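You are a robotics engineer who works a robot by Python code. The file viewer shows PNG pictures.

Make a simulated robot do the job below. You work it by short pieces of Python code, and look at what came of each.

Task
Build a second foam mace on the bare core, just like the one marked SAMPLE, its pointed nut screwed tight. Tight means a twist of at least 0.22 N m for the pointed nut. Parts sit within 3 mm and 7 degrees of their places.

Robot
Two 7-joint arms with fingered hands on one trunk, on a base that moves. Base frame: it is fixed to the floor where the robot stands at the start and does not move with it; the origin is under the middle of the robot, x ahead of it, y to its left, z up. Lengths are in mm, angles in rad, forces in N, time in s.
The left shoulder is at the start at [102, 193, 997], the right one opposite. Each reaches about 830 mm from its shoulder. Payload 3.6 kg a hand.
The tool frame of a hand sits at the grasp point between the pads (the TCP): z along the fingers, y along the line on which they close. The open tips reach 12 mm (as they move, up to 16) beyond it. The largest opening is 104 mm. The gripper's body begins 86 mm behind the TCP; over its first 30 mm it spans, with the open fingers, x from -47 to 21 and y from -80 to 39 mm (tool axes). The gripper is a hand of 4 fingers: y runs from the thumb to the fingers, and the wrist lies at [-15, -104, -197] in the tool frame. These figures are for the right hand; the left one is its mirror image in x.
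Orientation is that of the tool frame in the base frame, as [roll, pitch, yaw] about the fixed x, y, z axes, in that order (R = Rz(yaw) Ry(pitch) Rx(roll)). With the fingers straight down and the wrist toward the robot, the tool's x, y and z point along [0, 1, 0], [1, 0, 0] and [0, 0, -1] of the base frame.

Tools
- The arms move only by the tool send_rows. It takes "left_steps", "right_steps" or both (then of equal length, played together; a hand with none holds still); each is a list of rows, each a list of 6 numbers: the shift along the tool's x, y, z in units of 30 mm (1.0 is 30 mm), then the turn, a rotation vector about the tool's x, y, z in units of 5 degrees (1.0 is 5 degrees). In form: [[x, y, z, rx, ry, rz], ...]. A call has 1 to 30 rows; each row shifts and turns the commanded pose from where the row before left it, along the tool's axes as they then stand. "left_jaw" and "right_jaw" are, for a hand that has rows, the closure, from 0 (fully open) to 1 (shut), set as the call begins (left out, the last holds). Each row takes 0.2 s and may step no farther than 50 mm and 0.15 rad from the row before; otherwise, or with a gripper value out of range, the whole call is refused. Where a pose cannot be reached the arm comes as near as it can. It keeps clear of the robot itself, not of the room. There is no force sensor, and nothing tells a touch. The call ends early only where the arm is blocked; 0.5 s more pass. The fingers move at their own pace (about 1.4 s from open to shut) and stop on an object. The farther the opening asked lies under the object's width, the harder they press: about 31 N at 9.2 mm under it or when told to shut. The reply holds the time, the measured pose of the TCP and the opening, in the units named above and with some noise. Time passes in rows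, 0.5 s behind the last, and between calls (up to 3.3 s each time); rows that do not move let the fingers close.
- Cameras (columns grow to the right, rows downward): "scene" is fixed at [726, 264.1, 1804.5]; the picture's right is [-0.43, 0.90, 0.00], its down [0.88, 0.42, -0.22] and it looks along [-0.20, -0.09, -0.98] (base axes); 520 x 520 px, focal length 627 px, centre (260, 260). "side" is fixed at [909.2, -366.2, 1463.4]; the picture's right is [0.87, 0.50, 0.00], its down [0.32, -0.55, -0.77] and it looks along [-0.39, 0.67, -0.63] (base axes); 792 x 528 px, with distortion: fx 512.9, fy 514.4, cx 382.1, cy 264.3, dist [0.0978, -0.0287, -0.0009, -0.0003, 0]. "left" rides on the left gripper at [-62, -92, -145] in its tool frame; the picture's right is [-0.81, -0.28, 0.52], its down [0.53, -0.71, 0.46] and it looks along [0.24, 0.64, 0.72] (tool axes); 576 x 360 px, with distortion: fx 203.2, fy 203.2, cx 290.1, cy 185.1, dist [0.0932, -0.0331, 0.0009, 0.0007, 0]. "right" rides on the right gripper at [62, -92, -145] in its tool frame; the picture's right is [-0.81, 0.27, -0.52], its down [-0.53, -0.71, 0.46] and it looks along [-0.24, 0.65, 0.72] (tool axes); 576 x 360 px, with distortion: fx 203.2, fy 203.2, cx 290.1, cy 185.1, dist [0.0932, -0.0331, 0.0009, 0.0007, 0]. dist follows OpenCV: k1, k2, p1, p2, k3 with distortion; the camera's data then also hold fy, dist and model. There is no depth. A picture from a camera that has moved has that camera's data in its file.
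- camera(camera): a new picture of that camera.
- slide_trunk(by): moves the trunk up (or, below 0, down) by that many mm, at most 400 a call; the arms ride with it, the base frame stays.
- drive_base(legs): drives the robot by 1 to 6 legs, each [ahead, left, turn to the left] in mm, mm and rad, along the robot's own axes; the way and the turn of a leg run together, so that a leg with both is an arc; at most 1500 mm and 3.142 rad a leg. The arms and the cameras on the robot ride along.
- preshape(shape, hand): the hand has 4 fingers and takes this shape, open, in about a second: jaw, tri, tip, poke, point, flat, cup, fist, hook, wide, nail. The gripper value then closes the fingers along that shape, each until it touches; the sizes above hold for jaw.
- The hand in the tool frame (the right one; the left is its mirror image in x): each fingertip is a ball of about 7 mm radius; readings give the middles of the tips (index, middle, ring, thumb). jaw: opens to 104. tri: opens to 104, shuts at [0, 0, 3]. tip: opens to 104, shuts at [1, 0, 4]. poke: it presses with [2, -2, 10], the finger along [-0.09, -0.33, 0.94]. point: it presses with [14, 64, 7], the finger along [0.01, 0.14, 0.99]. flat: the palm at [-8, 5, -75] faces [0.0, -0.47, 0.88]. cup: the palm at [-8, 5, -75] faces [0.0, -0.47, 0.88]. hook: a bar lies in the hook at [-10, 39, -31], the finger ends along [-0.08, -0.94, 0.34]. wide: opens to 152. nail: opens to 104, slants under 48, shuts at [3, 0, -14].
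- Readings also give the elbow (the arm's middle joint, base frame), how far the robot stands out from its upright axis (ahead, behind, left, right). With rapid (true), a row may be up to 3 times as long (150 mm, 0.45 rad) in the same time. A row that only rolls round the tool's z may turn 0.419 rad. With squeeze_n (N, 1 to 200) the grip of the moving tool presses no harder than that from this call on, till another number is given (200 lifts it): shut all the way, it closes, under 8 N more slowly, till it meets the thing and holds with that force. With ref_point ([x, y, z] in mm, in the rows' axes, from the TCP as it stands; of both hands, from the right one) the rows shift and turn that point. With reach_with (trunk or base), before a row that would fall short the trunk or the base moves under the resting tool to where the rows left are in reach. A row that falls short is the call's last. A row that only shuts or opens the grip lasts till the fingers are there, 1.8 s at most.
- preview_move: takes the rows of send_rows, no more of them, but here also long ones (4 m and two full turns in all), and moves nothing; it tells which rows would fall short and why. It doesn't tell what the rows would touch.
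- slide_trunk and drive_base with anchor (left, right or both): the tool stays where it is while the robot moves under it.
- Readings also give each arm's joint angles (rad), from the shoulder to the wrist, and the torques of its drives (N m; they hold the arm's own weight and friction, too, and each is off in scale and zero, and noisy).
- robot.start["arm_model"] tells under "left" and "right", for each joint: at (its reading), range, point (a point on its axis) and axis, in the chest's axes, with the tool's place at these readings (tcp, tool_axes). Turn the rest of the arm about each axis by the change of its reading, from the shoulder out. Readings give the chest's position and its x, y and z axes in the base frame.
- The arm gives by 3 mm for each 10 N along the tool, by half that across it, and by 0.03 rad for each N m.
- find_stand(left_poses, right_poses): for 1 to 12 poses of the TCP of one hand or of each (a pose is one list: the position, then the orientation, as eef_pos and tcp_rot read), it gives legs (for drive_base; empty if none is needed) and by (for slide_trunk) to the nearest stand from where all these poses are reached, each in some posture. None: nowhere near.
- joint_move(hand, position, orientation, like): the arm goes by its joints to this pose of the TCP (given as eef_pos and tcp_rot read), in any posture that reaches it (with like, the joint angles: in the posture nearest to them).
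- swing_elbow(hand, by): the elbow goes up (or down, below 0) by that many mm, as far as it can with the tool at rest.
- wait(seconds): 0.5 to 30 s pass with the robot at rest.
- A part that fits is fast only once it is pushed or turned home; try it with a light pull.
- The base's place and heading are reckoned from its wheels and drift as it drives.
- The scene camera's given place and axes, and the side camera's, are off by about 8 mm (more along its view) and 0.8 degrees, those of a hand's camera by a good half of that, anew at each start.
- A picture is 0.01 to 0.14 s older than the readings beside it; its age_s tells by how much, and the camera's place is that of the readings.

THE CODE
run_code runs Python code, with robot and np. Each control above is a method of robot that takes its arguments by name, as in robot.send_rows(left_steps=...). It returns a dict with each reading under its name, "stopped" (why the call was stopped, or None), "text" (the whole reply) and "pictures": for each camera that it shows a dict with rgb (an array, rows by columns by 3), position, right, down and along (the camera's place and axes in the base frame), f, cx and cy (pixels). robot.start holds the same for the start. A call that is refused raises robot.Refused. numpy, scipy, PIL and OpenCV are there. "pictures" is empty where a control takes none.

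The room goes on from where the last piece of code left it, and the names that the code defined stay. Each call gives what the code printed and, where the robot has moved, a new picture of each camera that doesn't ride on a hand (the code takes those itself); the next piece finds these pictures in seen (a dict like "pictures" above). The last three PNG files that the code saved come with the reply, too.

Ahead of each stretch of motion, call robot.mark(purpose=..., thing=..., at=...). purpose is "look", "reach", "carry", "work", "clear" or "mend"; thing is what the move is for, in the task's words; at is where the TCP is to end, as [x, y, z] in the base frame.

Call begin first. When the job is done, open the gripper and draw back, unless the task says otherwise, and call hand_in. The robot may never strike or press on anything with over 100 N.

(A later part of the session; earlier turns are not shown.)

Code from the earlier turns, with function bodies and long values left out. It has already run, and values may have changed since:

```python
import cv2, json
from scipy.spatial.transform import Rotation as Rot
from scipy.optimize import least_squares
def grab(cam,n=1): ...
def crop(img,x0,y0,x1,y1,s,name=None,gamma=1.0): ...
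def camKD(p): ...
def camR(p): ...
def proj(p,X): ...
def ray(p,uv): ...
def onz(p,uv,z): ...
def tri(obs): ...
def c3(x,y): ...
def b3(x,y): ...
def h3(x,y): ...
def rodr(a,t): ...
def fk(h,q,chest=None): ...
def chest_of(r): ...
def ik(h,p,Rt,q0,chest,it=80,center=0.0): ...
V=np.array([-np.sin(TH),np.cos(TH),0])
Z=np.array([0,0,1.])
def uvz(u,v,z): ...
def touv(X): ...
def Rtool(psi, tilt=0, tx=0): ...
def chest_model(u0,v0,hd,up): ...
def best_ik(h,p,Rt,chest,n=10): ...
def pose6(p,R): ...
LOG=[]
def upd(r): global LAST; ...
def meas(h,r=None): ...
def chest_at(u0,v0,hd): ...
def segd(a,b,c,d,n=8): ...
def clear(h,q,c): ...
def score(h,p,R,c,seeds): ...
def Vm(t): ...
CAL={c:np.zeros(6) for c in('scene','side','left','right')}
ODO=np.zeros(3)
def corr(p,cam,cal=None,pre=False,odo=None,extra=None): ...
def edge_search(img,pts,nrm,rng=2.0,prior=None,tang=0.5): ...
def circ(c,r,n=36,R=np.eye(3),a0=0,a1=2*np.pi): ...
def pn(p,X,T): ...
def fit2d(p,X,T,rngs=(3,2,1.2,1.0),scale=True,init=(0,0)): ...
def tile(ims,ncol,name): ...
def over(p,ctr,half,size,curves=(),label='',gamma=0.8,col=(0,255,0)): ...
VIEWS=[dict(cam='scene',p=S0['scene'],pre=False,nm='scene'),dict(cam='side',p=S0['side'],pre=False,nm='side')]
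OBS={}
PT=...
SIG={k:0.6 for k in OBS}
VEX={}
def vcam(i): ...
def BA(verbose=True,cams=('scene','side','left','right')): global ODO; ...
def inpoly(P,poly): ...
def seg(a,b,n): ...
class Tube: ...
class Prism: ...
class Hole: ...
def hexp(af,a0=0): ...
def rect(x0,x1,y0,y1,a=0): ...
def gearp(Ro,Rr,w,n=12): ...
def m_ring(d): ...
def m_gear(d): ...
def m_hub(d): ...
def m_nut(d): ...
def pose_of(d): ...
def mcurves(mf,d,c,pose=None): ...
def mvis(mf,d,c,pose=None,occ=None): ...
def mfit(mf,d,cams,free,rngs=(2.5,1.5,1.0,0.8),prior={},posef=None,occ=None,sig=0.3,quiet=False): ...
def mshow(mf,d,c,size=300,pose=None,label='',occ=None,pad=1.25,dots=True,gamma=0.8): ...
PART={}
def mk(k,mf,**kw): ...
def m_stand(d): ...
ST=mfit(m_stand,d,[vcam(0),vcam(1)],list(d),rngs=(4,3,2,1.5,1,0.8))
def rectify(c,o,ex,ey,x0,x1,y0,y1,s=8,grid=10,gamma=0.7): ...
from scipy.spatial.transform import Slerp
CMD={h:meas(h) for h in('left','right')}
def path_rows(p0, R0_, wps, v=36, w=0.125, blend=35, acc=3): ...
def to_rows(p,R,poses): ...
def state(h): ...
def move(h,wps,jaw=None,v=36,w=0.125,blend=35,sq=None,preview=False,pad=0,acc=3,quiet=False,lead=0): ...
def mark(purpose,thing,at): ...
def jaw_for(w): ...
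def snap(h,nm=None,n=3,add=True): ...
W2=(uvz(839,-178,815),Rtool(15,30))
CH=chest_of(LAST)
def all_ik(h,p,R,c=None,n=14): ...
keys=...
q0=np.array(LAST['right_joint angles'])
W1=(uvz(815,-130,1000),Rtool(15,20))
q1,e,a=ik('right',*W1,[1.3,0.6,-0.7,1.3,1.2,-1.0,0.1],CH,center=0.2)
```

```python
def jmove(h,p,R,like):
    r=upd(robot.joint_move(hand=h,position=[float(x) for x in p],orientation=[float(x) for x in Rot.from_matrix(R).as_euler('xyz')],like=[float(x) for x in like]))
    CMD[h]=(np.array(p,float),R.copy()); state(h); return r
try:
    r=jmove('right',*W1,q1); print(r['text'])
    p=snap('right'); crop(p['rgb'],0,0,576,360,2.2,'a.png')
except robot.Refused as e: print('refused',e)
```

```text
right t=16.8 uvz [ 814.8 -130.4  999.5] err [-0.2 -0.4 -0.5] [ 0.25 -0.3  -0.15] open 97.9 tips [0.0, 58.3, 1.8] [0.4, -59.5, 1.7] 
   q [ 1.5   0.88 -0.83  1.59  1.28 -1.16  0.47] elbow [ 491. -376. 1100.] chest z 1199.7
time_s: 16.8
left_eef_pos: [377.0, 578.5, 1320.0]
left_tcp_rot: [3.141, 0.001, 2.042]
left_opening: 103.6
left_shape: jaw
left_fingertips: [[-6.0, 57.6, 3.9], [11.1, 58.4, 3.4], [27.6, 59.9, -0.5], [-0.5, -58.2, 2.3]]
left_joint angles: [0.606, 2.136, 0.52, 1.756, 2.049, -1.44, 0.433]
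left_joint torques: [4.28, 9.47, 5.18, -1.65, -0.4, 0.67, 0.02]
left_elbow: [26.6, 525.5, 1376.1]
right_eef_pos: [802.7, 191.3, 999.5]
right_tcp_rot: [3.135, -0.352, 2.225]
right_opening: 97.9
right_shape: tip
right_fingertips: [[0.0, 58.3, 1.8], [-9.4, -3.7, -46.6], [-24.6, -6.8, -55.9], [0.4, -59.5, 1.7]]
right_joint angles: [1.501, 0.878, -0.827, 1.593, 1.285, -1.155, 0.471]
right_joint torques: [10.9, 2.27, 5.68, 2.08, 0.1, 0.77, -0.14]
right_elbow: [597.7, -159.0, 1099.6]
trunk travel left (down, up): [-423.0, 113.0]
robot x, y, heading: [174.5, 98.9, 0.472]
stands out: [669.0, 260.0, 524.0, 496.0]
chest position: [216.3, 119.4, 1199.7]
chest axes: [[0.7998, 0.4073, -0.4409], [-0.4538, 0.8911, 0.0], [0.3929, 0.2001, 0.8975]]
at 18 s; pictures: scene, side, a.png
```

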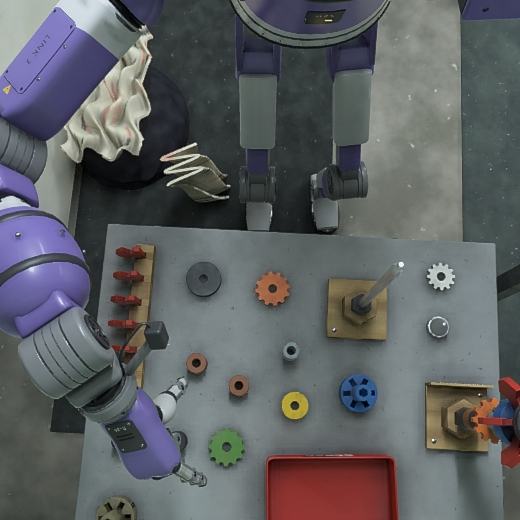

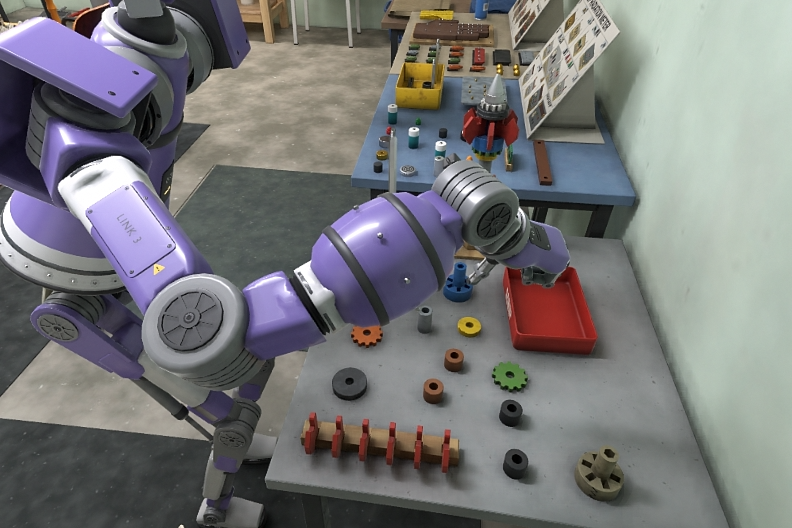

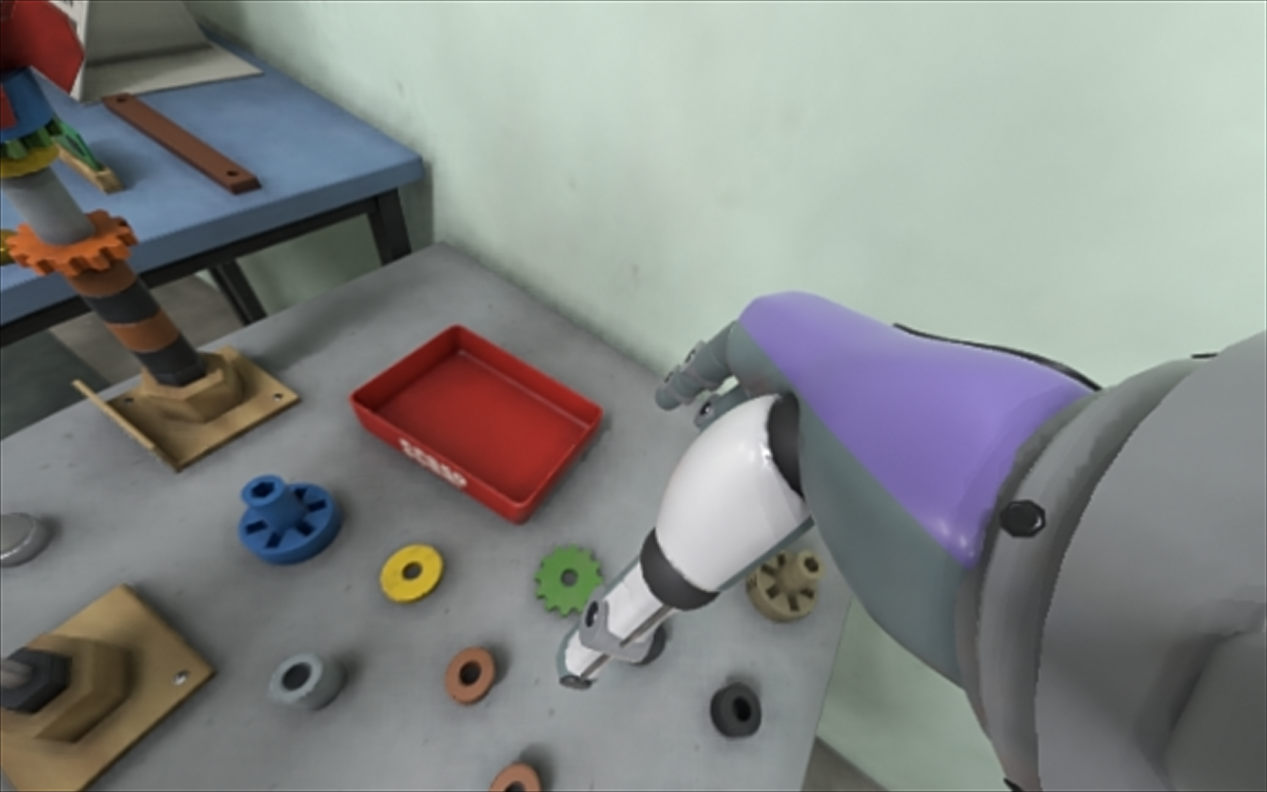

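```python
def polymask(polys,mirror=False,dil=2):
    m=np.zeros((360,576),np.uint8)
    for P in polys:
        P=np.array([h3(*q) for q in P]); 
        if mirror: P[:,0]=2*290.1-P[:,0]-(4.0)
        cv2.fillPoly(m,[P.round().astype(np.int32)],1)
    return cv2.dilate(m,np.ones((2*dil+1,2*dil+1),np.uint8))>0
PALM=[(728,325),(765,290),(810,290),(900,320),(1100,385),(1290,310),(1290,800),(1000,800),(955,690),(840,600),(805,530),(770,400),(735,375)]
THUMB_OPEN=[(780,392),(735,402),(680,455),(652,530),(636,565),(595,592),(560,650),(558,682),(585,692),(612,660),(645,662),(660,625),(712,602),(815,530)]
FING_OPEN=[(735,322),(690,340),(642,385),(670,424),(700,435),(780,400)]
MASK_OPEN={'right':polymask([PALM,THUMB_OPEN,FING_OPEN]),'left':polymask([PALM,THUMB_OPEN,FING_OPEN],True,4)}
for v in VIEWS:
    if v['cam'] in MASK_OPEN: v['p']['mask']=MASK_OPEN[v['cam']]
# stand model: fix plate thickness, register as a part
ST=mfit(m_stand,dict(ST,t=8,z=756,h1=34,h2=51,af1=50),[vcam(0),vcam(1)],['u','v','z','yaw','a','t','af1','h1','af2','h2'],rngs=(1.5,1,0.8),prior={'t':1})
def m_pom(d): return [Prism(hexp(d['af'],30),-d['h'],0,ne=5,nv=2)]
def m_plate(d): return [Prism(rect(-d['a'],d['a'],-d['a'],d['a']),-d['t'],0,ne=14,nv=0)]
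PART['plate']=[m_plate,dict(u=ST['u'],v=ST['v'],z=ST['z'],yaw=ST['yaw'],a=ST['a'],t=ST['t'])]; PT['plate']=uvz(ST['u'],ST['v'],ST['z'])
PART['nuttip'][1].update(z=PT['nuttip'][2],h=PT['nuttip'][2]-747,hc=PT['nuttip'][2]-761.6,Rt=2.2)
GONE=set()
def sync():
    for k,(mf,d) in PART.items():
        if k in PT: d['u'],d['v'],d['z']=map(float,touv(PT[k]))
def observe(vi,keys=None,rngs=(2.5,1.5,1.0,0.8),show=None,minvis=0.6):
    c=vcam(vi); out=[]
    for k in (keys or [k for k in PART if k not in GONE]):
        mf,d=PART[k]; Xw,T,a,n,vis=mvis(mf,d,dict(c,mask=None)); v2=mvis(mf,d,c)[4]
        H,W=c['rgb'].shape[:2]; v2&=(a[:,0]>3)&(a[:,0]<W-4)&(a[:,1]>3)&(a[:,1]<H-4)
        if v2.sum()<minvis*vis.sum() or v2.sum()<15: continue
        s,rms,w=fit2d(c,Xw[v2],T[v2],rngs,scale=False)
        if w>0.3:
            OBS[(k,vi)]=proj(c,PT[k])[0]+s[:2]; SIG[(k,vi)]=0.12 if v2.sum()>0.9*vis.sum() else 0.25
        out.append('%s(%.1f,%.1f|%.2f)'%(k,s[0],s[1],w))
        if show is not None: lo,hi=a[v2].min(0),a[v2].max(0); show.append(over(c,(lo+hi)/2,(hi-lo).max()*0.65,170,[a[v2]+s[:2]],k+' '+VIEWS[vi]['nm']))
    print(VIEWS[vi]['nm'],' '.join(out))
import inspect
EQ=[('blackA','blackB',0,.15),('brownA','brownB',0,.15),('blackA','brownA',0,.5),('orange','green',0,.2),('orange','white',0,.6),('orange','yellow',-1.5,.8)]
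def BA(verbose=True,cams=('scene','side','left','right')):
    global ODO
    names=list(PT); hv=[i for i,v in enumerate(VIEWS) if v['cam'] in('left','right') and any(vi==i for _,vi in OBS)]
    x0=np.r_[np.concatenate([CAL[c] for c in cams]),ODO,np.concatenate([VEX.get(i,np.zeros(6)) for i in hv]),np.concatenate([PT[n] for n in names])]
    byv={}
    for (k,vi),u in OBS.items(): byv.setdefault(vi,[]).append((names.index(k),u,SIG[(k,vi)],k))
    byv={vi:(np.array([t[0] for t in l]),np.array([t[1] for t in l]),np.array([t[2] for t in l]),[t[3] for t in l]) for vi,l in byv.items()}
    nc=6*len(cams); X0=np.array([PT[n] for n in names])
    def un(x): return {c:x[6*i:6*i+6] for i,c in enumerate(cams)},x[nc:nc+3],dict(zip(hv,x[nc+3:nc+3+6*len(hv)].reshape(-1,6))),x[nc+3+6*len(hv):].reshape(-1,3)
    cache={}
    def f(x,raw=False):
        cal,odo,ex,X=un(x); r=[];rw={}
        for vi,(idx,u,s,kk) in byv.items():
            v=VIEWS[vi]; key=(vi,cal[v['cam']].tobytes(),odo.tobytes() if v['pre'] else 0,ex[vi].tobytes() if vi in ex else 0,X[idx].tobytes())
            if key not in cache: cache[key]=proj(corr(v['p'],v['cam'],cal[v['cam']],v['pre'],odo,ex.get(vi)),X[idx])-u
            e=cache[key]; rw[vi]=(kk,e)
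            e=e/s[:,None]; n=np.linalg.norm(e,axis=1,keepdims=True)+1e-9; r.append((e/n*np.sqrt(4*np.log1p(n**2/4))).ravel())
        if raw: return rw
        for c in cams: r.append(cal[c]/(np.array([5,5,9,9,9,9.]) if c in('scene','side') else np.array([3,3,5,5,5,5.])))
        r.append(odo/[4,4,8.]); r.append(((X-X0)/100).ravel())
        for i in hv: r.append(ex[i]/[.35,.35,.35,1.3,1.3,1.3])
        r.append(np.array([(X[names.index(a),2]-X[names.index(b),2]-o)/s for a,b,o,s in EQ]))
        return np.concatenate(r)
    s=least_squares(lambda y:f(x0+y),np.zeros(len(x0)),max_nfev=20,ftol=1e-5); xs=x0+s.x; cal,odo,ex,X=un(xs)
    CAL.update({c:v.copy() for c,v in cal.items()}); ODO=odo.copy(); VEX.update(ex); PT.update(dict(zip(names,X))); sync()
    sd=np.sqrt(np.diag(np.linalg.inv(s.jac.T@s.jac))); sc,so,_,sX=un(sd)
    if verbose:
        for c in cams: print(c,CAL[c].round(2),'+-',sc[c].round(2))
        print('odo',ODO.round(2),so.round(2))
        for vi,(kk,e) in f(xs,True).items():
            if verbose>1 or vi>=len(VIEWS)-3: print(VIEWS[vi]['nm'],len(kk),'rms %.2f'%np.sqrt((e**2).mean()),VEX[vi].round(1) if vi in VEX else '',[(k,x.round(1).tolist()) for k,x in zip(kk,e) if np.linalg.norm(x)>0.45])
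        for n,s_ in zip(names,sX):
            if n not in GONE: print('%8s'%n,touv(PT[n]).round(2),s_.round(2))
for k,(mf,d) in PART.items(): PT[k]=uvz(d['u'],d['v'],d['z'])
sh=[]
for vi in range(len(VIEWS)): observe(vi,show=sh,rngs=(4,2.5,1.5,1,0.8) if vi==8 else (2,1.5,1,0.8))
BA(2); tile(sh[26:],10,'a.png')
```

```text
u=615.40(0.06) v=112.79(0.09) z=754.77(0.23) yaw=-0.60(0.13) a=48.52(0.06) t=8.00(0.32) af1=51.18(0.16) h1=36.27(0.31) af2=29.42(0.21) h2=52.75(0.32) n [158, 155] cost 0.46
scene brownA(0.0,-0.1|0.72) brownB(0.0,-0.2|0.67) blackA(-0.0,0.1|0.66) blackB(-0.0,0.1|0.64) grey(0.0,-0.0|0.64) yellow(-0.0,0.0|0.84) cap(0.2,-0.3|0.67) white(-0.0,0.0|0.81) orange(0.0,-0.1|0.69) green(-0.0,0.1|0.66) hub(0.0,0.1|0.74) nuttip(0.0,-0.0|0.78) plate(0.1,-0.0|0.61)
side brownA(0.1,0.0|0.76) brownB(0.1,0.0|0.79) blackA(-0.1,-0.0|0.77) blackB(-0.1,-0.0|0.77) grey(0.0,0.0|0.53) yellow(-0.1,-0.0|0.74) cap(0.1,0.0|0.82) white(-0.0,-0.0|0.79) orange(0.2,-0.0|0.78) green(-0.1,-0.0|0.77) hub(-0.1,-0.0|0.75) nuttip(0.1,0.0|0.59) plate(-0.0,0.1|0.76)
l0 brownA(-1.0,-0.1|0.68) brownB(-1.0,-0.0|0.70) blackA(-1.1,0.1|0.51) blackB(-1.0,0.1|0.49) grey(-0.5,0.2|0.48) yellow(-0.7,0.1|0.79) cap(-1.1,-0.1|0.67) white(-0.3,0.3|0.58) orange(-0.8,-0.2|0.67) green(-0.9,-0.0|0.61) hub(-0.4,0.0|0.38) nuttip(-0.1,-0.7|0.56) plate(-0.4,0.0|0.63)
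r0 brownA(0.1,-0.1|0.75) brownB(-0.1,-0.2|0.85) blackA(-0.4,-0.2|0.70) blackB(-0.4,-0.1|0.77) grey(-0.0,0.3|0.43) yellow(-0.1,0.0|0.72) cap(0.0,-0.0|0.52) orange(0.3,0.0|0.71) green(-0.2,-0.1|0.73)
l1 brownA(-0.7,-0.5|0.69) brownB(-0.6,-0.5|0.73) blackA(-0.7,-0.4|0.51) blackB(-0.7,-0.4|0.46) grey(-0.3,-0.2|0.49) yellow(-0.5,-0.3|0.71) cap(-0.5,-0.6|0.65) white(-0.3,-0.1|0.64) orange(-0.4,-0.8|0.49) green(-0.6,-0.5|0.52) hub(-0.1,-0.4|0.40) nuttip(-1.1,-1.1|0.42) plate(-0.7,-0.8|0.61)
r1 brownA(0.3,-0.3|0.68) brownB(0.2,-0.3|0.74) blackA(-0.0,-0.4|0.65) blackB(-0.0,-0.4|0.81) grey(0.2,0.2|0.48) yellow(-0.1,-0.1|0.73) cap(0.4,0.1|0.49) orange(0.2,-0.1|0.70) green(-0.1,-0.4|0.54) hub(-0.1,-0.0|0.67)
l2 brownB(-0.2,-0.4|0.70) blackB(-0.1,-0.2|0.66) grey(0.9,-0.5|0.19) yellow(-0.1,-0.3|0.67) white(-0.8,-0.4|0.77) green(-0.1,-0.4|0.70) hub(-0.4,-0.5|0.61) nuttip(-0.7,-0.4|0.50) plate(-0.2,-0.6|0.60)
r2 brownA(-0.2,0.3|0.77) brownB(-0.1,0.1|0.71) blackA(-0.3,0.2|0.70) grey(-0.1,0.1|0.68) yellow(-0.0,-0.1|0.75) white(-0.4,-0.3|0.73) green(-0.0,0.1|0.54) hub(0.1,-0.1|0.62) nuttip(-0.0,-0.3|0.69) plate(0.2,-0.3|0.80)
r8 brownB(1.1,2.5|0.68) blackA(0.8,3.1|0.64) grey(1.4,2.8|0.49) yellow(1.2,2.2|0.76) green(1.0,2.5|0.63) hub(1.8,1.9|0.63) plate(1.7,2.3|0.56)
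scene [-7.03  5.13  7.37  3.04 -1.47 15.2 ] +- [2.26 2.48 2.5  2.03 1.95 2.53]
side [-5.11  0.61 -4.4  -3.02  6.55  2.63] +- [2.7  2.17 3.   1.56 2.24 2.11]
left [-0.98  0.99  5.53 -7.66 -1.7  -0.74] +- [1.7  1.78 2.16 1.97 1.85 2.15]
right [ 0.82 -1.15 -3.17 -5.17 -6.61 -5.26] +- [1.73 1.83 1.94 1.71 1.96 2.1 ]
odo [  1.48  -0.74 -11.61] [1.23 1.44 1.15]
scene 15 rms 0.09  []
side 15 rms 0.17  [('rodtip', [-0.7, 0.5])]
l0 14 rms 0.21 [ 0.1 -0.  -0.1 -0.3  1.4  0. ] [('nuttip', [-0.3, 1.0])]
r0 9 rms 0.05 [ 0.1  0.1 -0.  -0.6  1.  -0.4] []
l1 15 rms 0.42 [-0.1 -0.   0.1  0.3 -1.2 -0.6] [('screw', [0.4, -0.5]), ('rodtip', [-1.4, -1.0]), ('hub', [-0.5, 0.0]), ('nuttip', [0.8, 0.8])]
r1 11 rms 0.09 [-0.2 -0.1 -0.  -0.1 -1.5  0.8] []
l2 9 rms 0.09 [-0.   0.1 -0.  -0.6 -0.3  0.5] []
r2 11 rms 0.09 [ 0.1 -0.  -0.  -0.   0.4 -0.5] []
r8 7 rms 0.09 [-0.  -0.   0.1  0.4 -0.4 -0.2] []
   white [552.63 253.42 749.72] [1.87 1.81 1.97]
  orange [583.83 -32.17 749.82] [1.81 1.92 1.95]
     cap [ 571.71 -149.89  753.25] [1.88 2.05 1.95]
    grey [690.28   0.5  788.72] [1.81 1.81 1.91]
  yellow [775.67  10.28 751.71] [1.85 1.8  1.95]
  brownA [ 714.11 -152.29  766.51] [1.89 1.97 1.95]
  brownB [747.44 -81.55 766.51] [1.86 1.88 1.95]
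   green [844.26 -97.4  749.91] [1.93 1.9  1.96]
  blackA [ 839.44 -263.6   766.6 ] [2.04 2.1  1.98]
  blackB [ 838.81 -177.63  766.64] [1.97 1.99 1.98]
     hub [752.49 111.98 811.41] [1.83 1.7  1.91]
  nuttip [639.7  245.49 790.97] [1.85 1.71 1.96]
   screw [650.11  72.73 749.9 ] [1.87 1.91 2.43]
  rodtip [ 611.91  111.68 1090.65] [1.78 1.75 2.  ]
   plate [613.05 111.32 748.25] [1.81 1.81 1.96]
at 18 s; pictures: a.png
```

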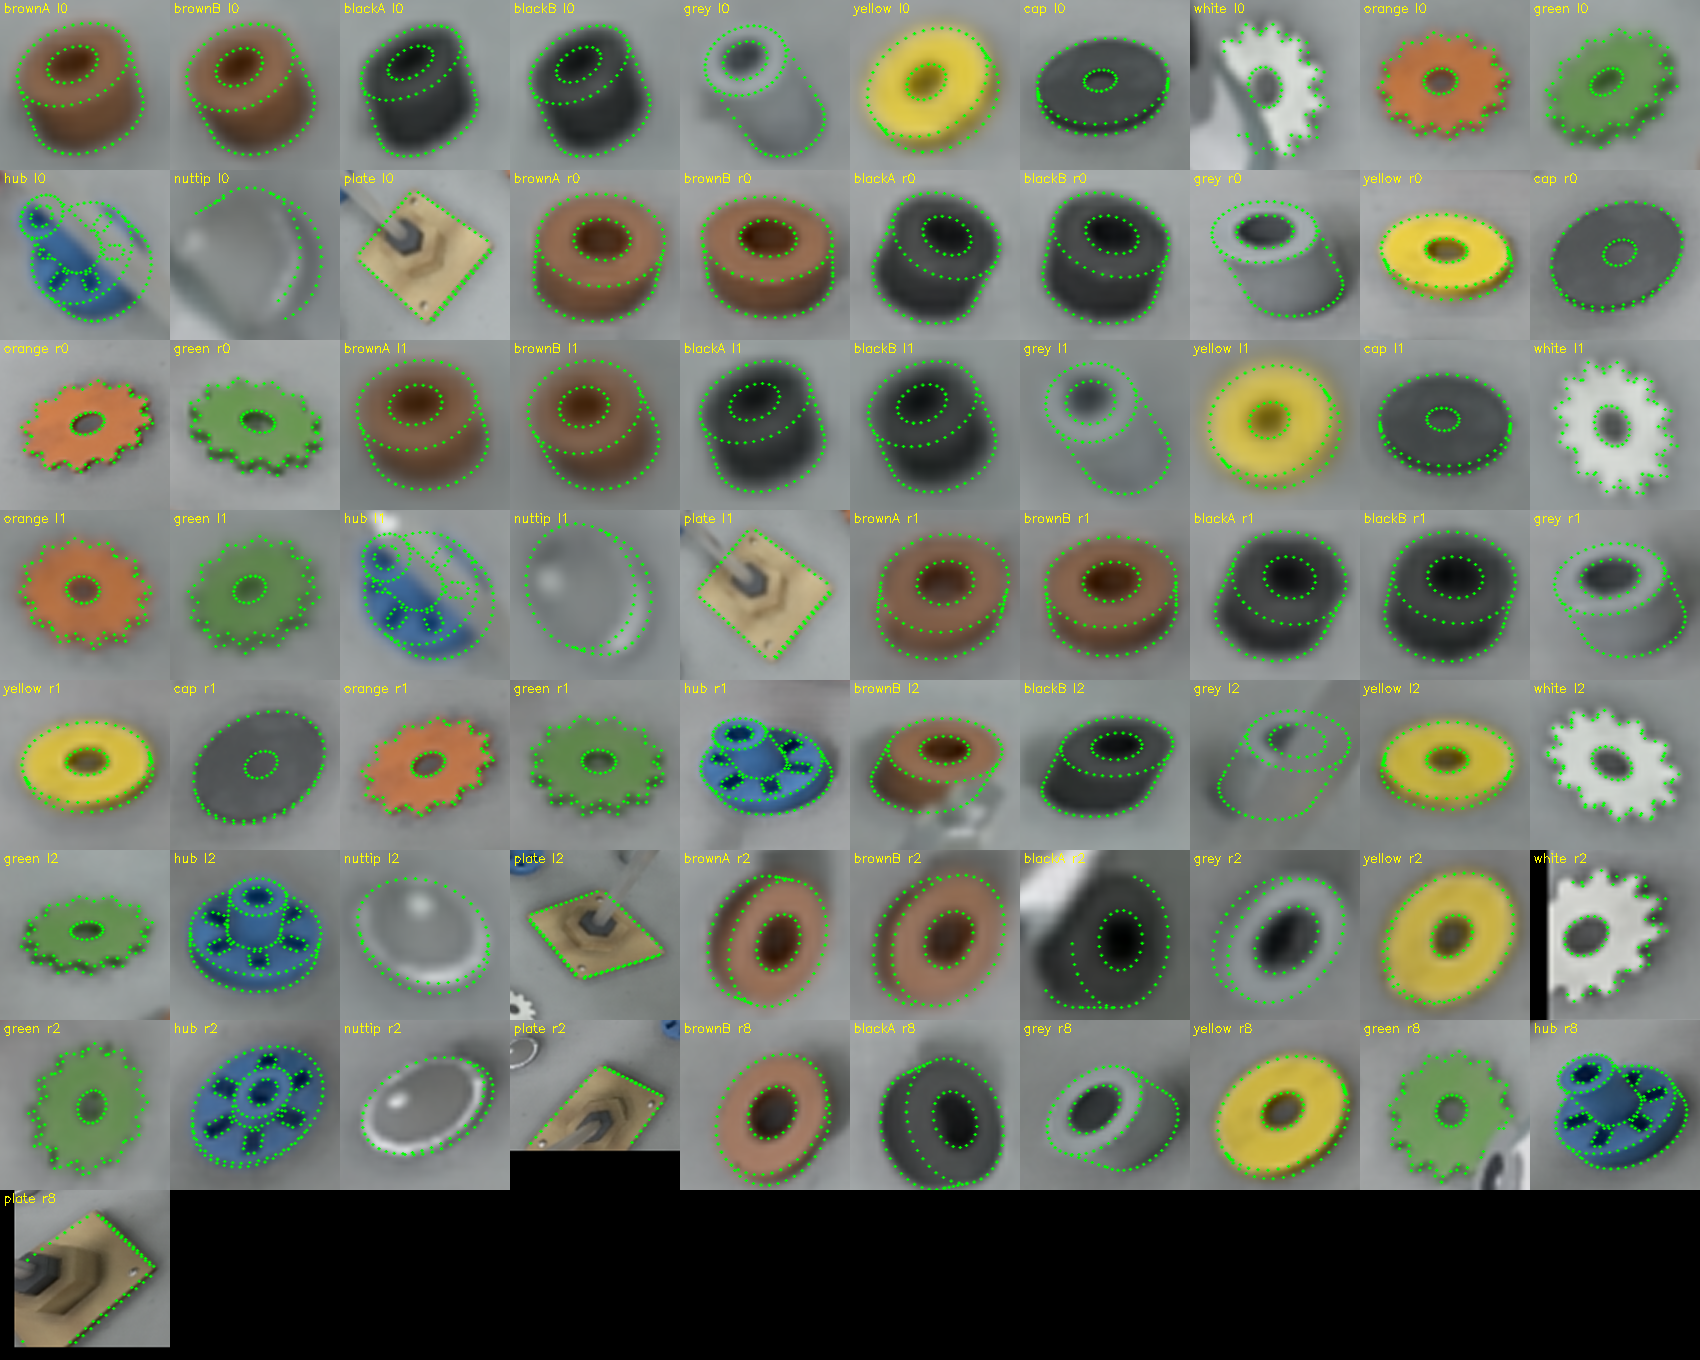

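```python
for k in[('nuttip',2),('nuttip',4),('hub',2),('hub',4),('white',2),('blackA',7),('grey',6),('brownB',6)]: OBS.pop(k,None)
for k in OBS:
    if k[0] in('rodtip','screw'): SIG[k]=0.8
def sphere_pts(c,X,r,n=24):
    d=X-c['position']; d/=np.linalg.norm(d); a=np.cross(d,[0.3,0.5,0.8]); a/=np.linalg.norm(a); b=np.cross(d,a); t=np.linspace(0,2*np.pi,n,endpoint=False)[:,None]
    return proj(c,X+r*(np.cos(t)*a+np.sin(t)*b))
def tipsw(h,r=None):
    r=r or LAST; p,R=meas(h,r); return np.array(r[h+'_fingertips'])@R.T+p
FX={c:grab(c,3) for c in('scene','side')}
T=tipsw('right'); ims=[]
for c in(vcam(8),corr(FX['scene'],'scene'),corr(FX['side'],'side')):
    for j in(0,3): ims.append(over(c,proj(c,T[j])[0],18,400,[sphere_pts(c,T[j],7),proj(c,T[j])],gamma=0.7))
tile([ims[i] for i in(0,2,4,1,3,5)],3,'a.png')
```

```text
at 21 s; pictures: a.png
```

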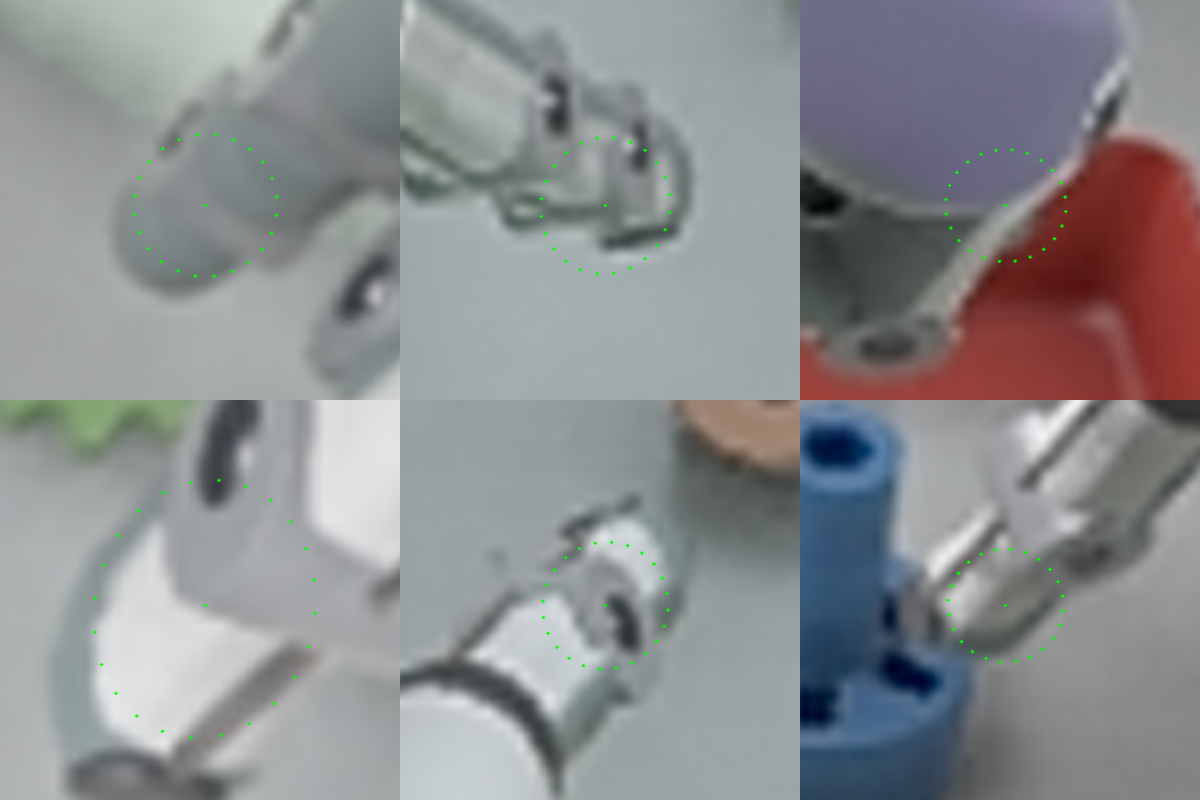

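```python
BA(False)
RG=Rtool(15,30)
g=PT['blackB']-Z*12
mark('reach','black grip ring',g)
move('right',[(g+Z*38-V*4,RG)],jaw=0.42)
p=snap('right'); crop(p['rgb'],0,0,576,360,2.2,'a.png');
```

```text
right t=22.9 uvz [ 838.4 -180.3  791.7] err [-0.3  1.4 -1.2] [0.07 0.04 0.11] open 61.8 tips [0.1, 37.3, 4.3] [-0.4, -38.3, 2.5] 
   q [ 1.22  0.66 -0.7   0.92  1.6  -0.88 -0.28] elbow [ 486. -326. 1022.] chest z 1199.7
at 23 s; pictures: scene, side, a.png
```

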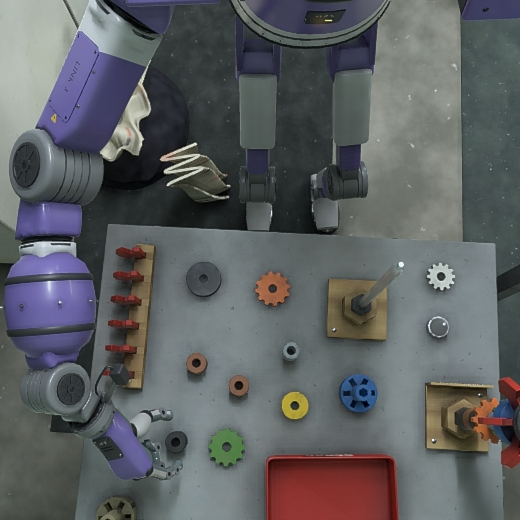

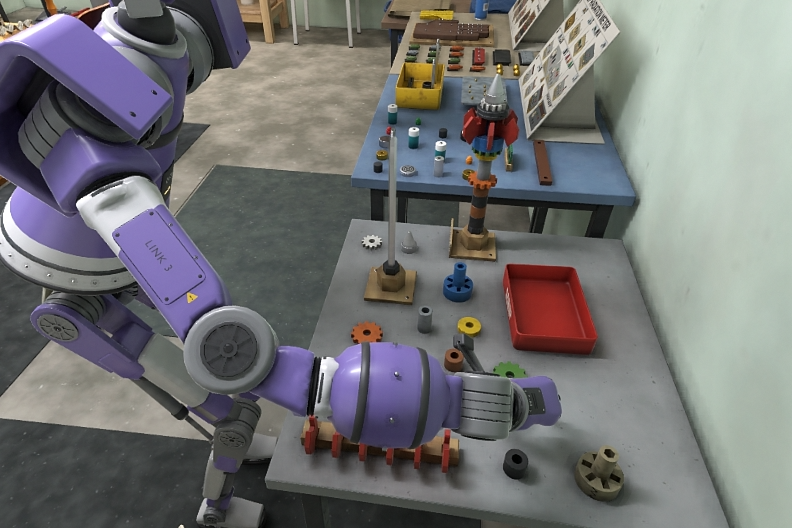

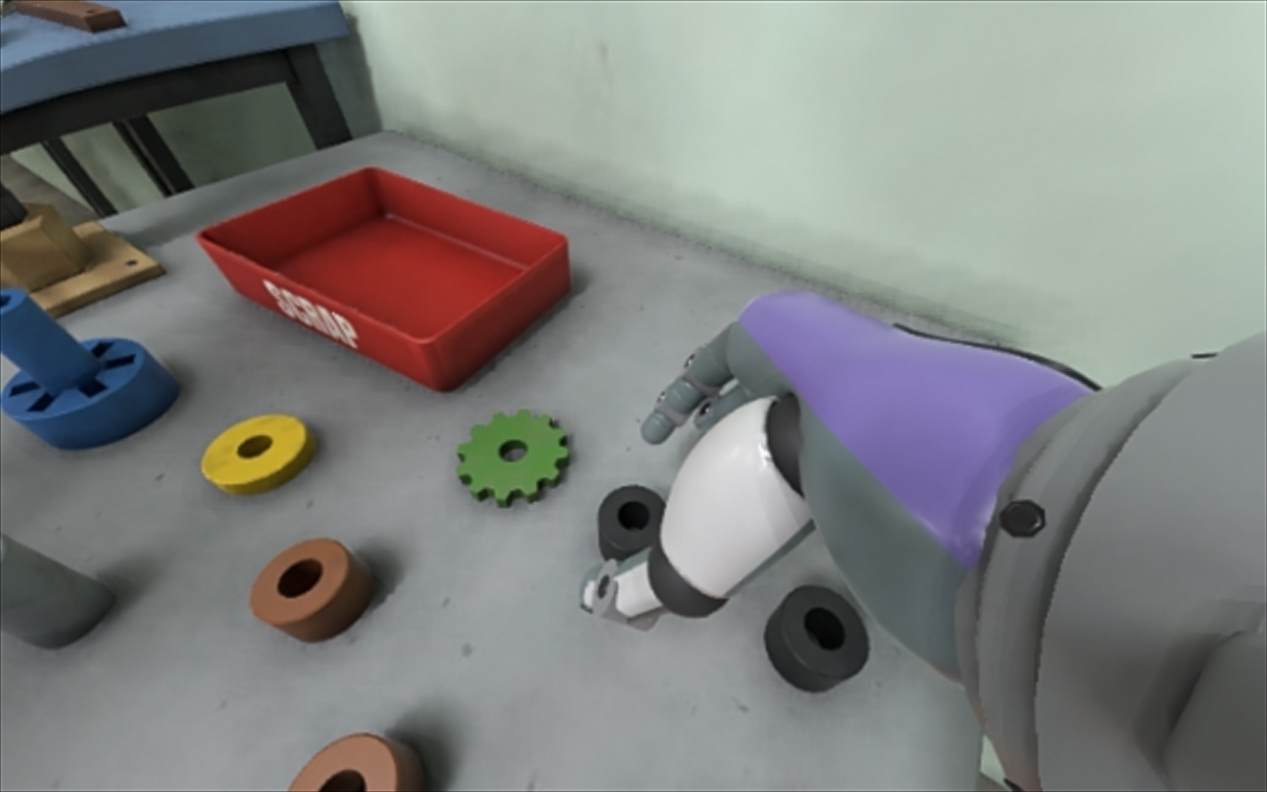

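```python
THENAR=[(780,392),(735,402),(685,450),(660,510),(645,560),(660,605),(700,618),(730,600),(815,530)]
CURL=[(735,322),(690,350),(690,425),(705,435),(780,400)]
CAM0={}
for h in('left','right'):
    p=robot.start['pictures'][h]; t,R=meas(h,robot.start); CAM0[h]=dict(p,position=R.T@(p['position']-t),right=R.T@p['right'],down=R.T@p['down'],along=R.T@p['along'])
def handmask(h,tips):
    m=polymask([PALM,THENAR,CURL],h=='left',2 if h=='right' else 3).astype(np.uint8); c=corr(CAM0[h],h)
    mir=lambda q:(np.array([2*290.1-4-q[0],q[1]]) if h=='left' else q)
    a=proj(c,tips[3]+[0,0,3])[0]; b=mir(h3(680,575)); cv2.line(m,tuple(a.round().astype(int)),tuple(b.round().astype(int)),1,29)
    a=proj(c,tips[0]+[0,0,3])[0]; b=mir(h3(715,362)); cv2.line(m,tuple(a.round().astype(int)),tuple(b.round().astype(int)),1,20)
    return m>0
def snap(h,nm=None,n=3,add=True):
    p=grab(h,n); p['tcp']=meas(h); p['tips']=np.array(LAST[h+'_fingertips']); p['shape']=LAST[h+'_shape']; p['mask']=handmask(h,p['tips'])
    if add: VIEWS.append(dict(cam=h,p=p,pre=False,nm=nm or '%s%d'%(h[0],len(VIEWS))))
    return p
p['mask']=handmask('right',p['tips'])
sh=[]; observe(9,show=sh,rngs=(4,2.5,1.5,1,0.8)); BA()
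FX={c:grab(c,3) for c in('scene',)}
T=tipsw('right'); ims=[]
for c in(vcam(9),corr(FX['scene'],'scene')):
    for j in(0,3): ims.append(over(c,proj(c,T[j])[0],18,340,[sphere_pts(c,T[j],7),proj(c,T[j])],gamma=0.7))
tile(ims,4,'a.png'); tile(sh,8,'b.png')
print(CAM0['right']['position'],corr(CAM0['right'],'right')['position'])
```

```text
Traceback (most recent call last):
  File "code24", line 17, in <module>
    p['mask']=handmask('right',p['tips'])
                               ~^^^^^^^^
KeyError: 'tips'
at 23 s; pictures: none, as the robot has not moved
```

```python
p=VIEWS[9]['p']; p['mask']=handmask('right',p['tips'])
sh=[]; observe(9,show=sh,rngs=(4,2.5,1.5,1,0.8)); BA()
FX={c:grab(c,3) for c in('scene',)}
T=tipsw('right'); ims=[]
for c in(vcam(9),corr(FX['scene'],'scene')):
    for j in(0,3): ims.append(over(c,proj(c,T[j])[0],18,340,[sphere_pts(c,T[j],7),proj(c,T[j])],gamma=0.7))
tile(ims,4,'a.png'); tile(sh,8,'b.png')
print(CAM0['right']['position'],corr(CAM0['right'],'right')['position'])
```

```text
r9 brownB(-0.0,1.2|0.52) blackA(0.0,1.0|0.40) yellow(-0.2,0.7|0.57) green(0.1,0.8|0.61) hub(-0.1,0.9|0.52)
scene [-7.02  5.16  6.97  3.39 -1.73 15.99] +- [2.27 2.53 2.43 2.08 1.98 2.31]
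side [-5.66  0.8  -5.11 -3.22  6.82  3.45] +- [2.58 1.94 2.99 1.49 2.13 1.93]
left [-1.05  1.33  5.87 -7.12 -1.1  -0.41] +- [1.55 1.73 2.07 1.94 1.74 2.  ]
right [ 0.93 -1.22 -3.28 -5.99 -6.11 -4.96] +- [1.72 1.77 1.8  1.31 1.82 1.96]
odo [  1.3   -1.12 -11.6 ] [1.15 1.39 1.13]
r2 10 rms 0.09 [ 0.1 -0.  -0.   0.   0.3 -0.6] []
r8 7 rms 0.09 [-0.   0.1  0.1 -0.1 -0.3 -0.3] []
r9 5 rms 0.05 [ 0.  -0.2  0.   0.3  0.5  0.2] []
   white [552.47 253.28 749.33] [1.74 1.74 1.55]
  orange [583.47 -32.47 749.37] [1.7  1.86 1.54]
     cap [ 571.25 -150.27  752.88] [1.77 1.99 1.56]
    grey [690.01   0.14 788.39] [1.72 1.73 1.53]
  yellow [775.43   9.85 751.4 ] [1.76 1.68 1.53]
  brownA [ 713.75 -152.79  766.08] [1.8  1.87 1.55]
  brownB [747.09 -82.06 766.08] [1.77 1.78 1.54]
   green [844.06 -98.   749.41] [1.84 1.76 1.55]
  blackA [ 839.11 -264.26  766.15] [1.94 1.95 1.59]
  blackB [ 838.53 -178.24  766.18] [1.88 1.85 1.59]
     hub [752.41 111.74 810.94] [1.74 1.59 1.5 ]
  nuttip [639.54 245.44 790.38] [1.74 1.62 1.55]
   screw [649.86  72.45 749.48] [1.82 1.91 2.46]
  rodtip [ 611.69  111.65 1090.28] [1.75 1.73 1.9 ]
   plate [612.82 111.   747.94] [1.7  1.73 1.53]
[  60.474  -92.702 -145.316] [  61.165  -93.688 -148.73 ]
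at 23 s; pictures: a.png, b.png
```

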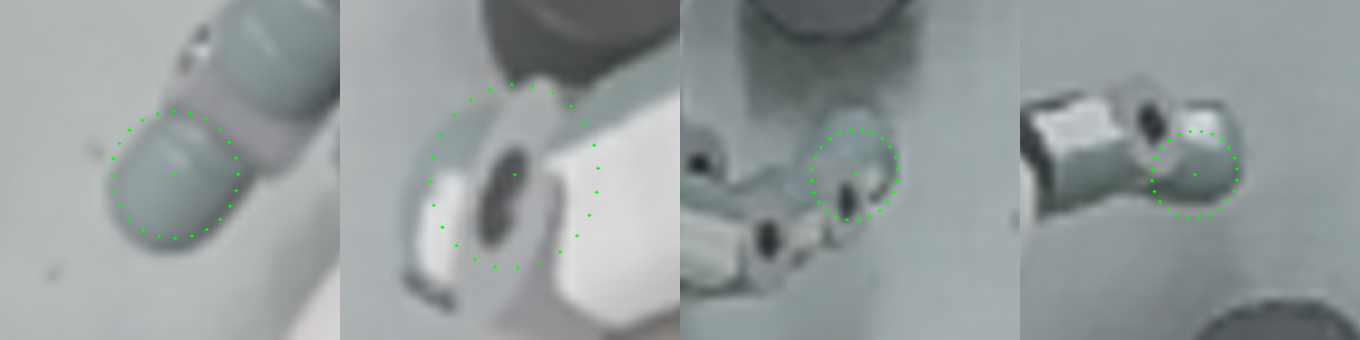

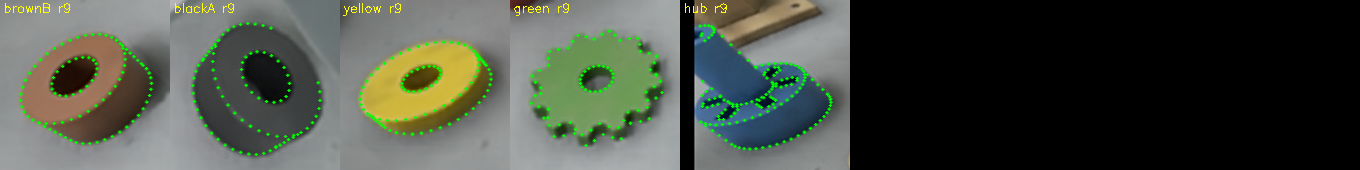

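```python
for vi,r in((3,robot.start),(5,LOG[0]),(7,LOG[1]),(8,LOG[3]),(9,LOG[4])):
    p=VIEWS[vi]['p']; t,R=meas('right',r); print(vi,(R.T@(p['position']-t)).round(2),(R.T@camR(p)).round(4).ravel())
```

```text
3 [  60.47  -92.7  -145.32] [-0.811 -0.532 -0.242  0.275 -0.713  0.645 -0.516  0.457  0.725]
5 [  59.53  -92.66 -144.88] [-0.809 -0.534 -0.244  0.276 -0.713  0.645 -0.518  0.455  0.724]
7 [  61.69  -93.66 -145.27] [-0.811 -0.532 -0.245  0.274 -0.714  0.644 -0.517  0.455  0.725]
8 [  62.7   -91.91 -146.04] [-0.811 -0.531 -0.245  0.277 -0.719  0.638 -0.515  0.45   0.73 ]
9 [  62.15  -93.4  -146.67] [-0.81  -0.533 -0.245  0.275 -0.714  0.644 -0.518  0.454  0.725]
at 23 s; pictures: none, as the robot has not moved
```

```python
Rm=Rot.from_matrix([meas('right',r)[1].T@camR(VIEWS[vi]['p']) for vi,r in((3,robot.start),(5,LOG[0]),(7,LOG[2]),(9,LOG[4]))]).mean().as_matrix()
RmL=Rot.from_matrix([meas('left',r)[1].T@camR(VIEWS[vi]['p']) for vi,r in((2,robot.start),(4,LOG[0]),(6,LOG[2]))]).mean().as_matrix()
print(Rm.T.round(4),RmL.T.round(4),sep='\n')
for vi,r in((2,robot.start),(4,LOG[0]),(6,LOG[2])): t,R=meas('left',r); print((R.T@(VIEWS[vi]['p']['position']-t)).round(2))
MOUNT={'right':(np.array([62,-92,-145.]),Rm),'left':(np.array([-62,-92,-145.]),RmL)}
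for h in MOUNT: t,R=MOUNT[h]; CAM0[h]=dict(CAM0[h],position=t,right=R[:,0],down=R[:,1],along=R[:,2])
def tcp_cam(h,p):
    t,R=MOUNT[h]; Rt=camR(p)@R.T; return p['position']-Rt@t,Rt
for vi in(3,5,7,8,9):
    t,R=tcp_cam('right',VIEWS[vi]['p']); print(vi,t.round(1),touv(t).round(1))
print(touv(CMD['right'][0]),touv(W1[0]))
t,R=tcp_cam('right',VIEWS[9]['p']); T=VIEWS[9]['p']['tips']@R.T+t; ims=[]
for c in(vcam(9),corr(FX['scene'],'scene')):
    for j in(0,3): ims.append(over(c,proj(c,T[j])[0],18,340,[sphere_pts(c,T[j],7),proj(c,T[j])],gamma=0.7))
tile(ims,4,'a.png')
print(touv(fk('right',LAST['right_joint angles'],chest_of(LAST))[0]))
```

```text
[[-0.81   0.275 -0.517]
 [-0.533 -0.714  0.455]
 [-0.244  0.644  0.725]]
[[-0.81  -0.276  0.516]
 [ 0.533 -0.714  0.455]
 [ 0.243  0.644  0.726]]
[ -61.89  -89.93 -145.68]
[ -63.19  -89.6  -145.97]
[ -64.31  -90.51 -145.59]
3 [ 579.5  -45.3 1125.7] [ 518.1 -263.6 1125.7]
5 [ 579.9  -47.1 1325.6] [ 517.7 -265.4 1325.6]
7 [ 709.8  319.1 1326.4] [ 777.9   23.2 1326.4]
8 [801.5 190.8 999.9] [ 813.5 -130.4  999.9]
9 [842.9 152.7 793.1] [ 837.2 -181.5  793.1]
[ 838.75  -181.7    792.911] [ 815. -130. 1000.]
[ 839.55  -180.709  792.578]
at 23 s; pictures: a.png
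```

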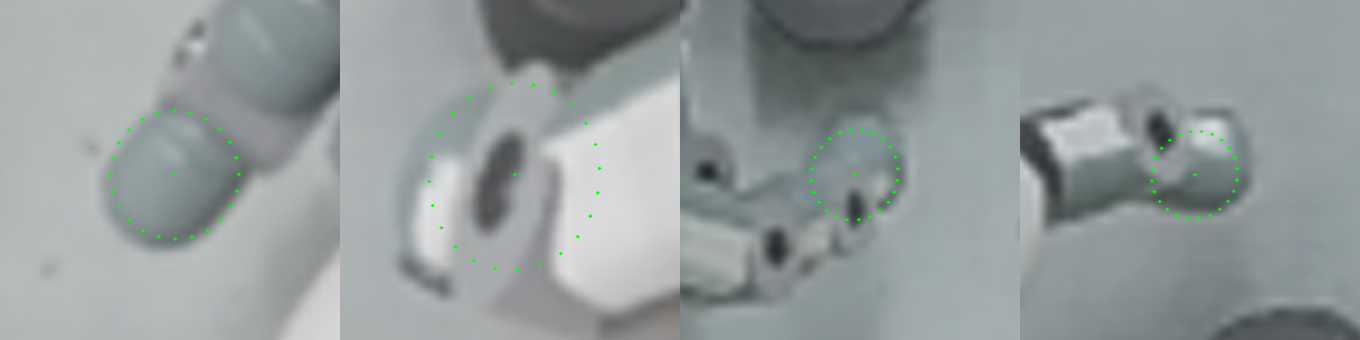

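```python
import copy
RD={2:robot.start,3:robot.start,4:LOG[0],5:LOG[0],6:LOG[1],7:LOG[1],8:LOG[3],9:LOG[4]}
bak=copy.deepcopy((CAL,ODO,VEX,PT)); bakp={vi:VIEWS[vi]['p'] for vi in RD}
def report():
    print('VEX cost',sum(((v/[.35,.35,.35,1.3,1.3,1.3])**2).sum() for v in VEX.values()).round(1),{c:CAL[c].round(1).tolist() for c in('left','right')})
    for vi in RD: print('   ',vi,VEX[vi].round(2))
report()
for mode in('both','pos'):
    for vi,r in RD.items():
        h=VIEWS[vi]['cam']; t,R=meas(h,r); Rc=R@MOUNT[h][1] if mode=='both' else camR(bakp[vi]); Rt=Rc@MOUNT[h][1].T
        VIEWS[vi]['p']=dict(bakp[vi],position=t+Rt@MOUNT[h][0],right=Rc[:,0],down=Rc[:,1],along=Rc[:,2])
    BA(False); print(mode); report(); print(touv(PT['blackB']),touv(PT['plate']),ODO)
for vi in RD: VIEWS[vi]['p']=bakp[vi]
CAL,ODO,VEX,PT=copy.deepcopy(bak); sync()
```

```text
VEX cost 7.5 {'left': [-1.0, 1.3, 5.9, -7.1, -1.1, -0.4], 'right': [0.9, -1.2, -3.3, -6.0, -6.1, -5.0]}
    2 [ 0.12 -0.05 -0.03 -0.2   1.33  0.15]
    3 [ 0.12  0.11 -0.04 -0.59  0.81 -0.44]
    4 [-0.1  -0.04  0.11  0.37 -1.32 -0.53]
    5 [-0.17 -0.07 -0.05 -0.   -1.7   0.82]
    6 [-0.04  0.11 -0.05 -0.65 -0.08  0.36]
    7 [ 0.07 -0.01 -0.02  0.02  0.27 -0.58]
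    8 [-0.02  0.1   0.09 -0.1  -0.32 -0.33]
    9 [ 0.02 -0.15  0.    0.27  0.53  0.2 ]
both
VEX cost 13.7 {'left': [-2.2, 0.2, 6.8, -6.5, -2.2, -0.9], 'right': [0.3, -1.1, -4.2, -7.1, -5.8, -4.0]}
    2 [-0.15  0.01  0.04  0.19 -0.55  0.67]
    3 [ 0.08 -0.02 -0.05  0.82  0.12 -0.01]
    4 [ 0.06  0.03 -0.04 -0.22  1.13  0.26]
    5 [ 0.02  0.06  0.07 -0.23  0.26 -1.01]
    6 [ 0.06 -0.04  0.03 -0.41 -0.73 -1.  ]
    7 [ 0.04 -0.1  -0.06  0.27  0.36  0.45]
    8 [-0.4   0.24 -0.   -1.83 -2.35  0.86]
    9 [ 0.26 -0.2   0.03  0.48  1.22 -0.56]
[ 839.12  -177.16   765.062] [613.411 112.81  746.721] [  0.792  -1.278 -11.841]
pos
VEX cost 8.7 {'left': [-2.1, 0.6, 6.5, -7.3, -1.8, -1.1], 'right': [0.5, -0.9, -4.0, -5.9, -6.4, -5.6]}
    2 [-0.06  0.05  0.04 -0.74  0.05  0.66]
    3 [ 0.1   0.12  0.02 -0.55  0.91 -0.65]
    4 [-0.07 -0.05  0.04  0.44 -0.86 -0.73]
    5 [-0.02  0.02 -0.02 -0.45 -0.4  -0.06]
    6 [ 0.11  0.01 -0.05 -0.19  0.68  0.  ]
    7 [ 0.02 -0.05 -0.16 -0.18 -0.6  -0.28]
    8 [-0.35  0.06  0.34  0.54 -1.25  0.52]
    9 [ 0.26 -0.16 -0.2   0.24  0.91  0.1 ]
[ 839.148 -177.257  764.992] [612.812 112.371 746.727] [  1.187  -1.66  -11.878]
at 23 s; pictures: none, as the robot has not moved
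```

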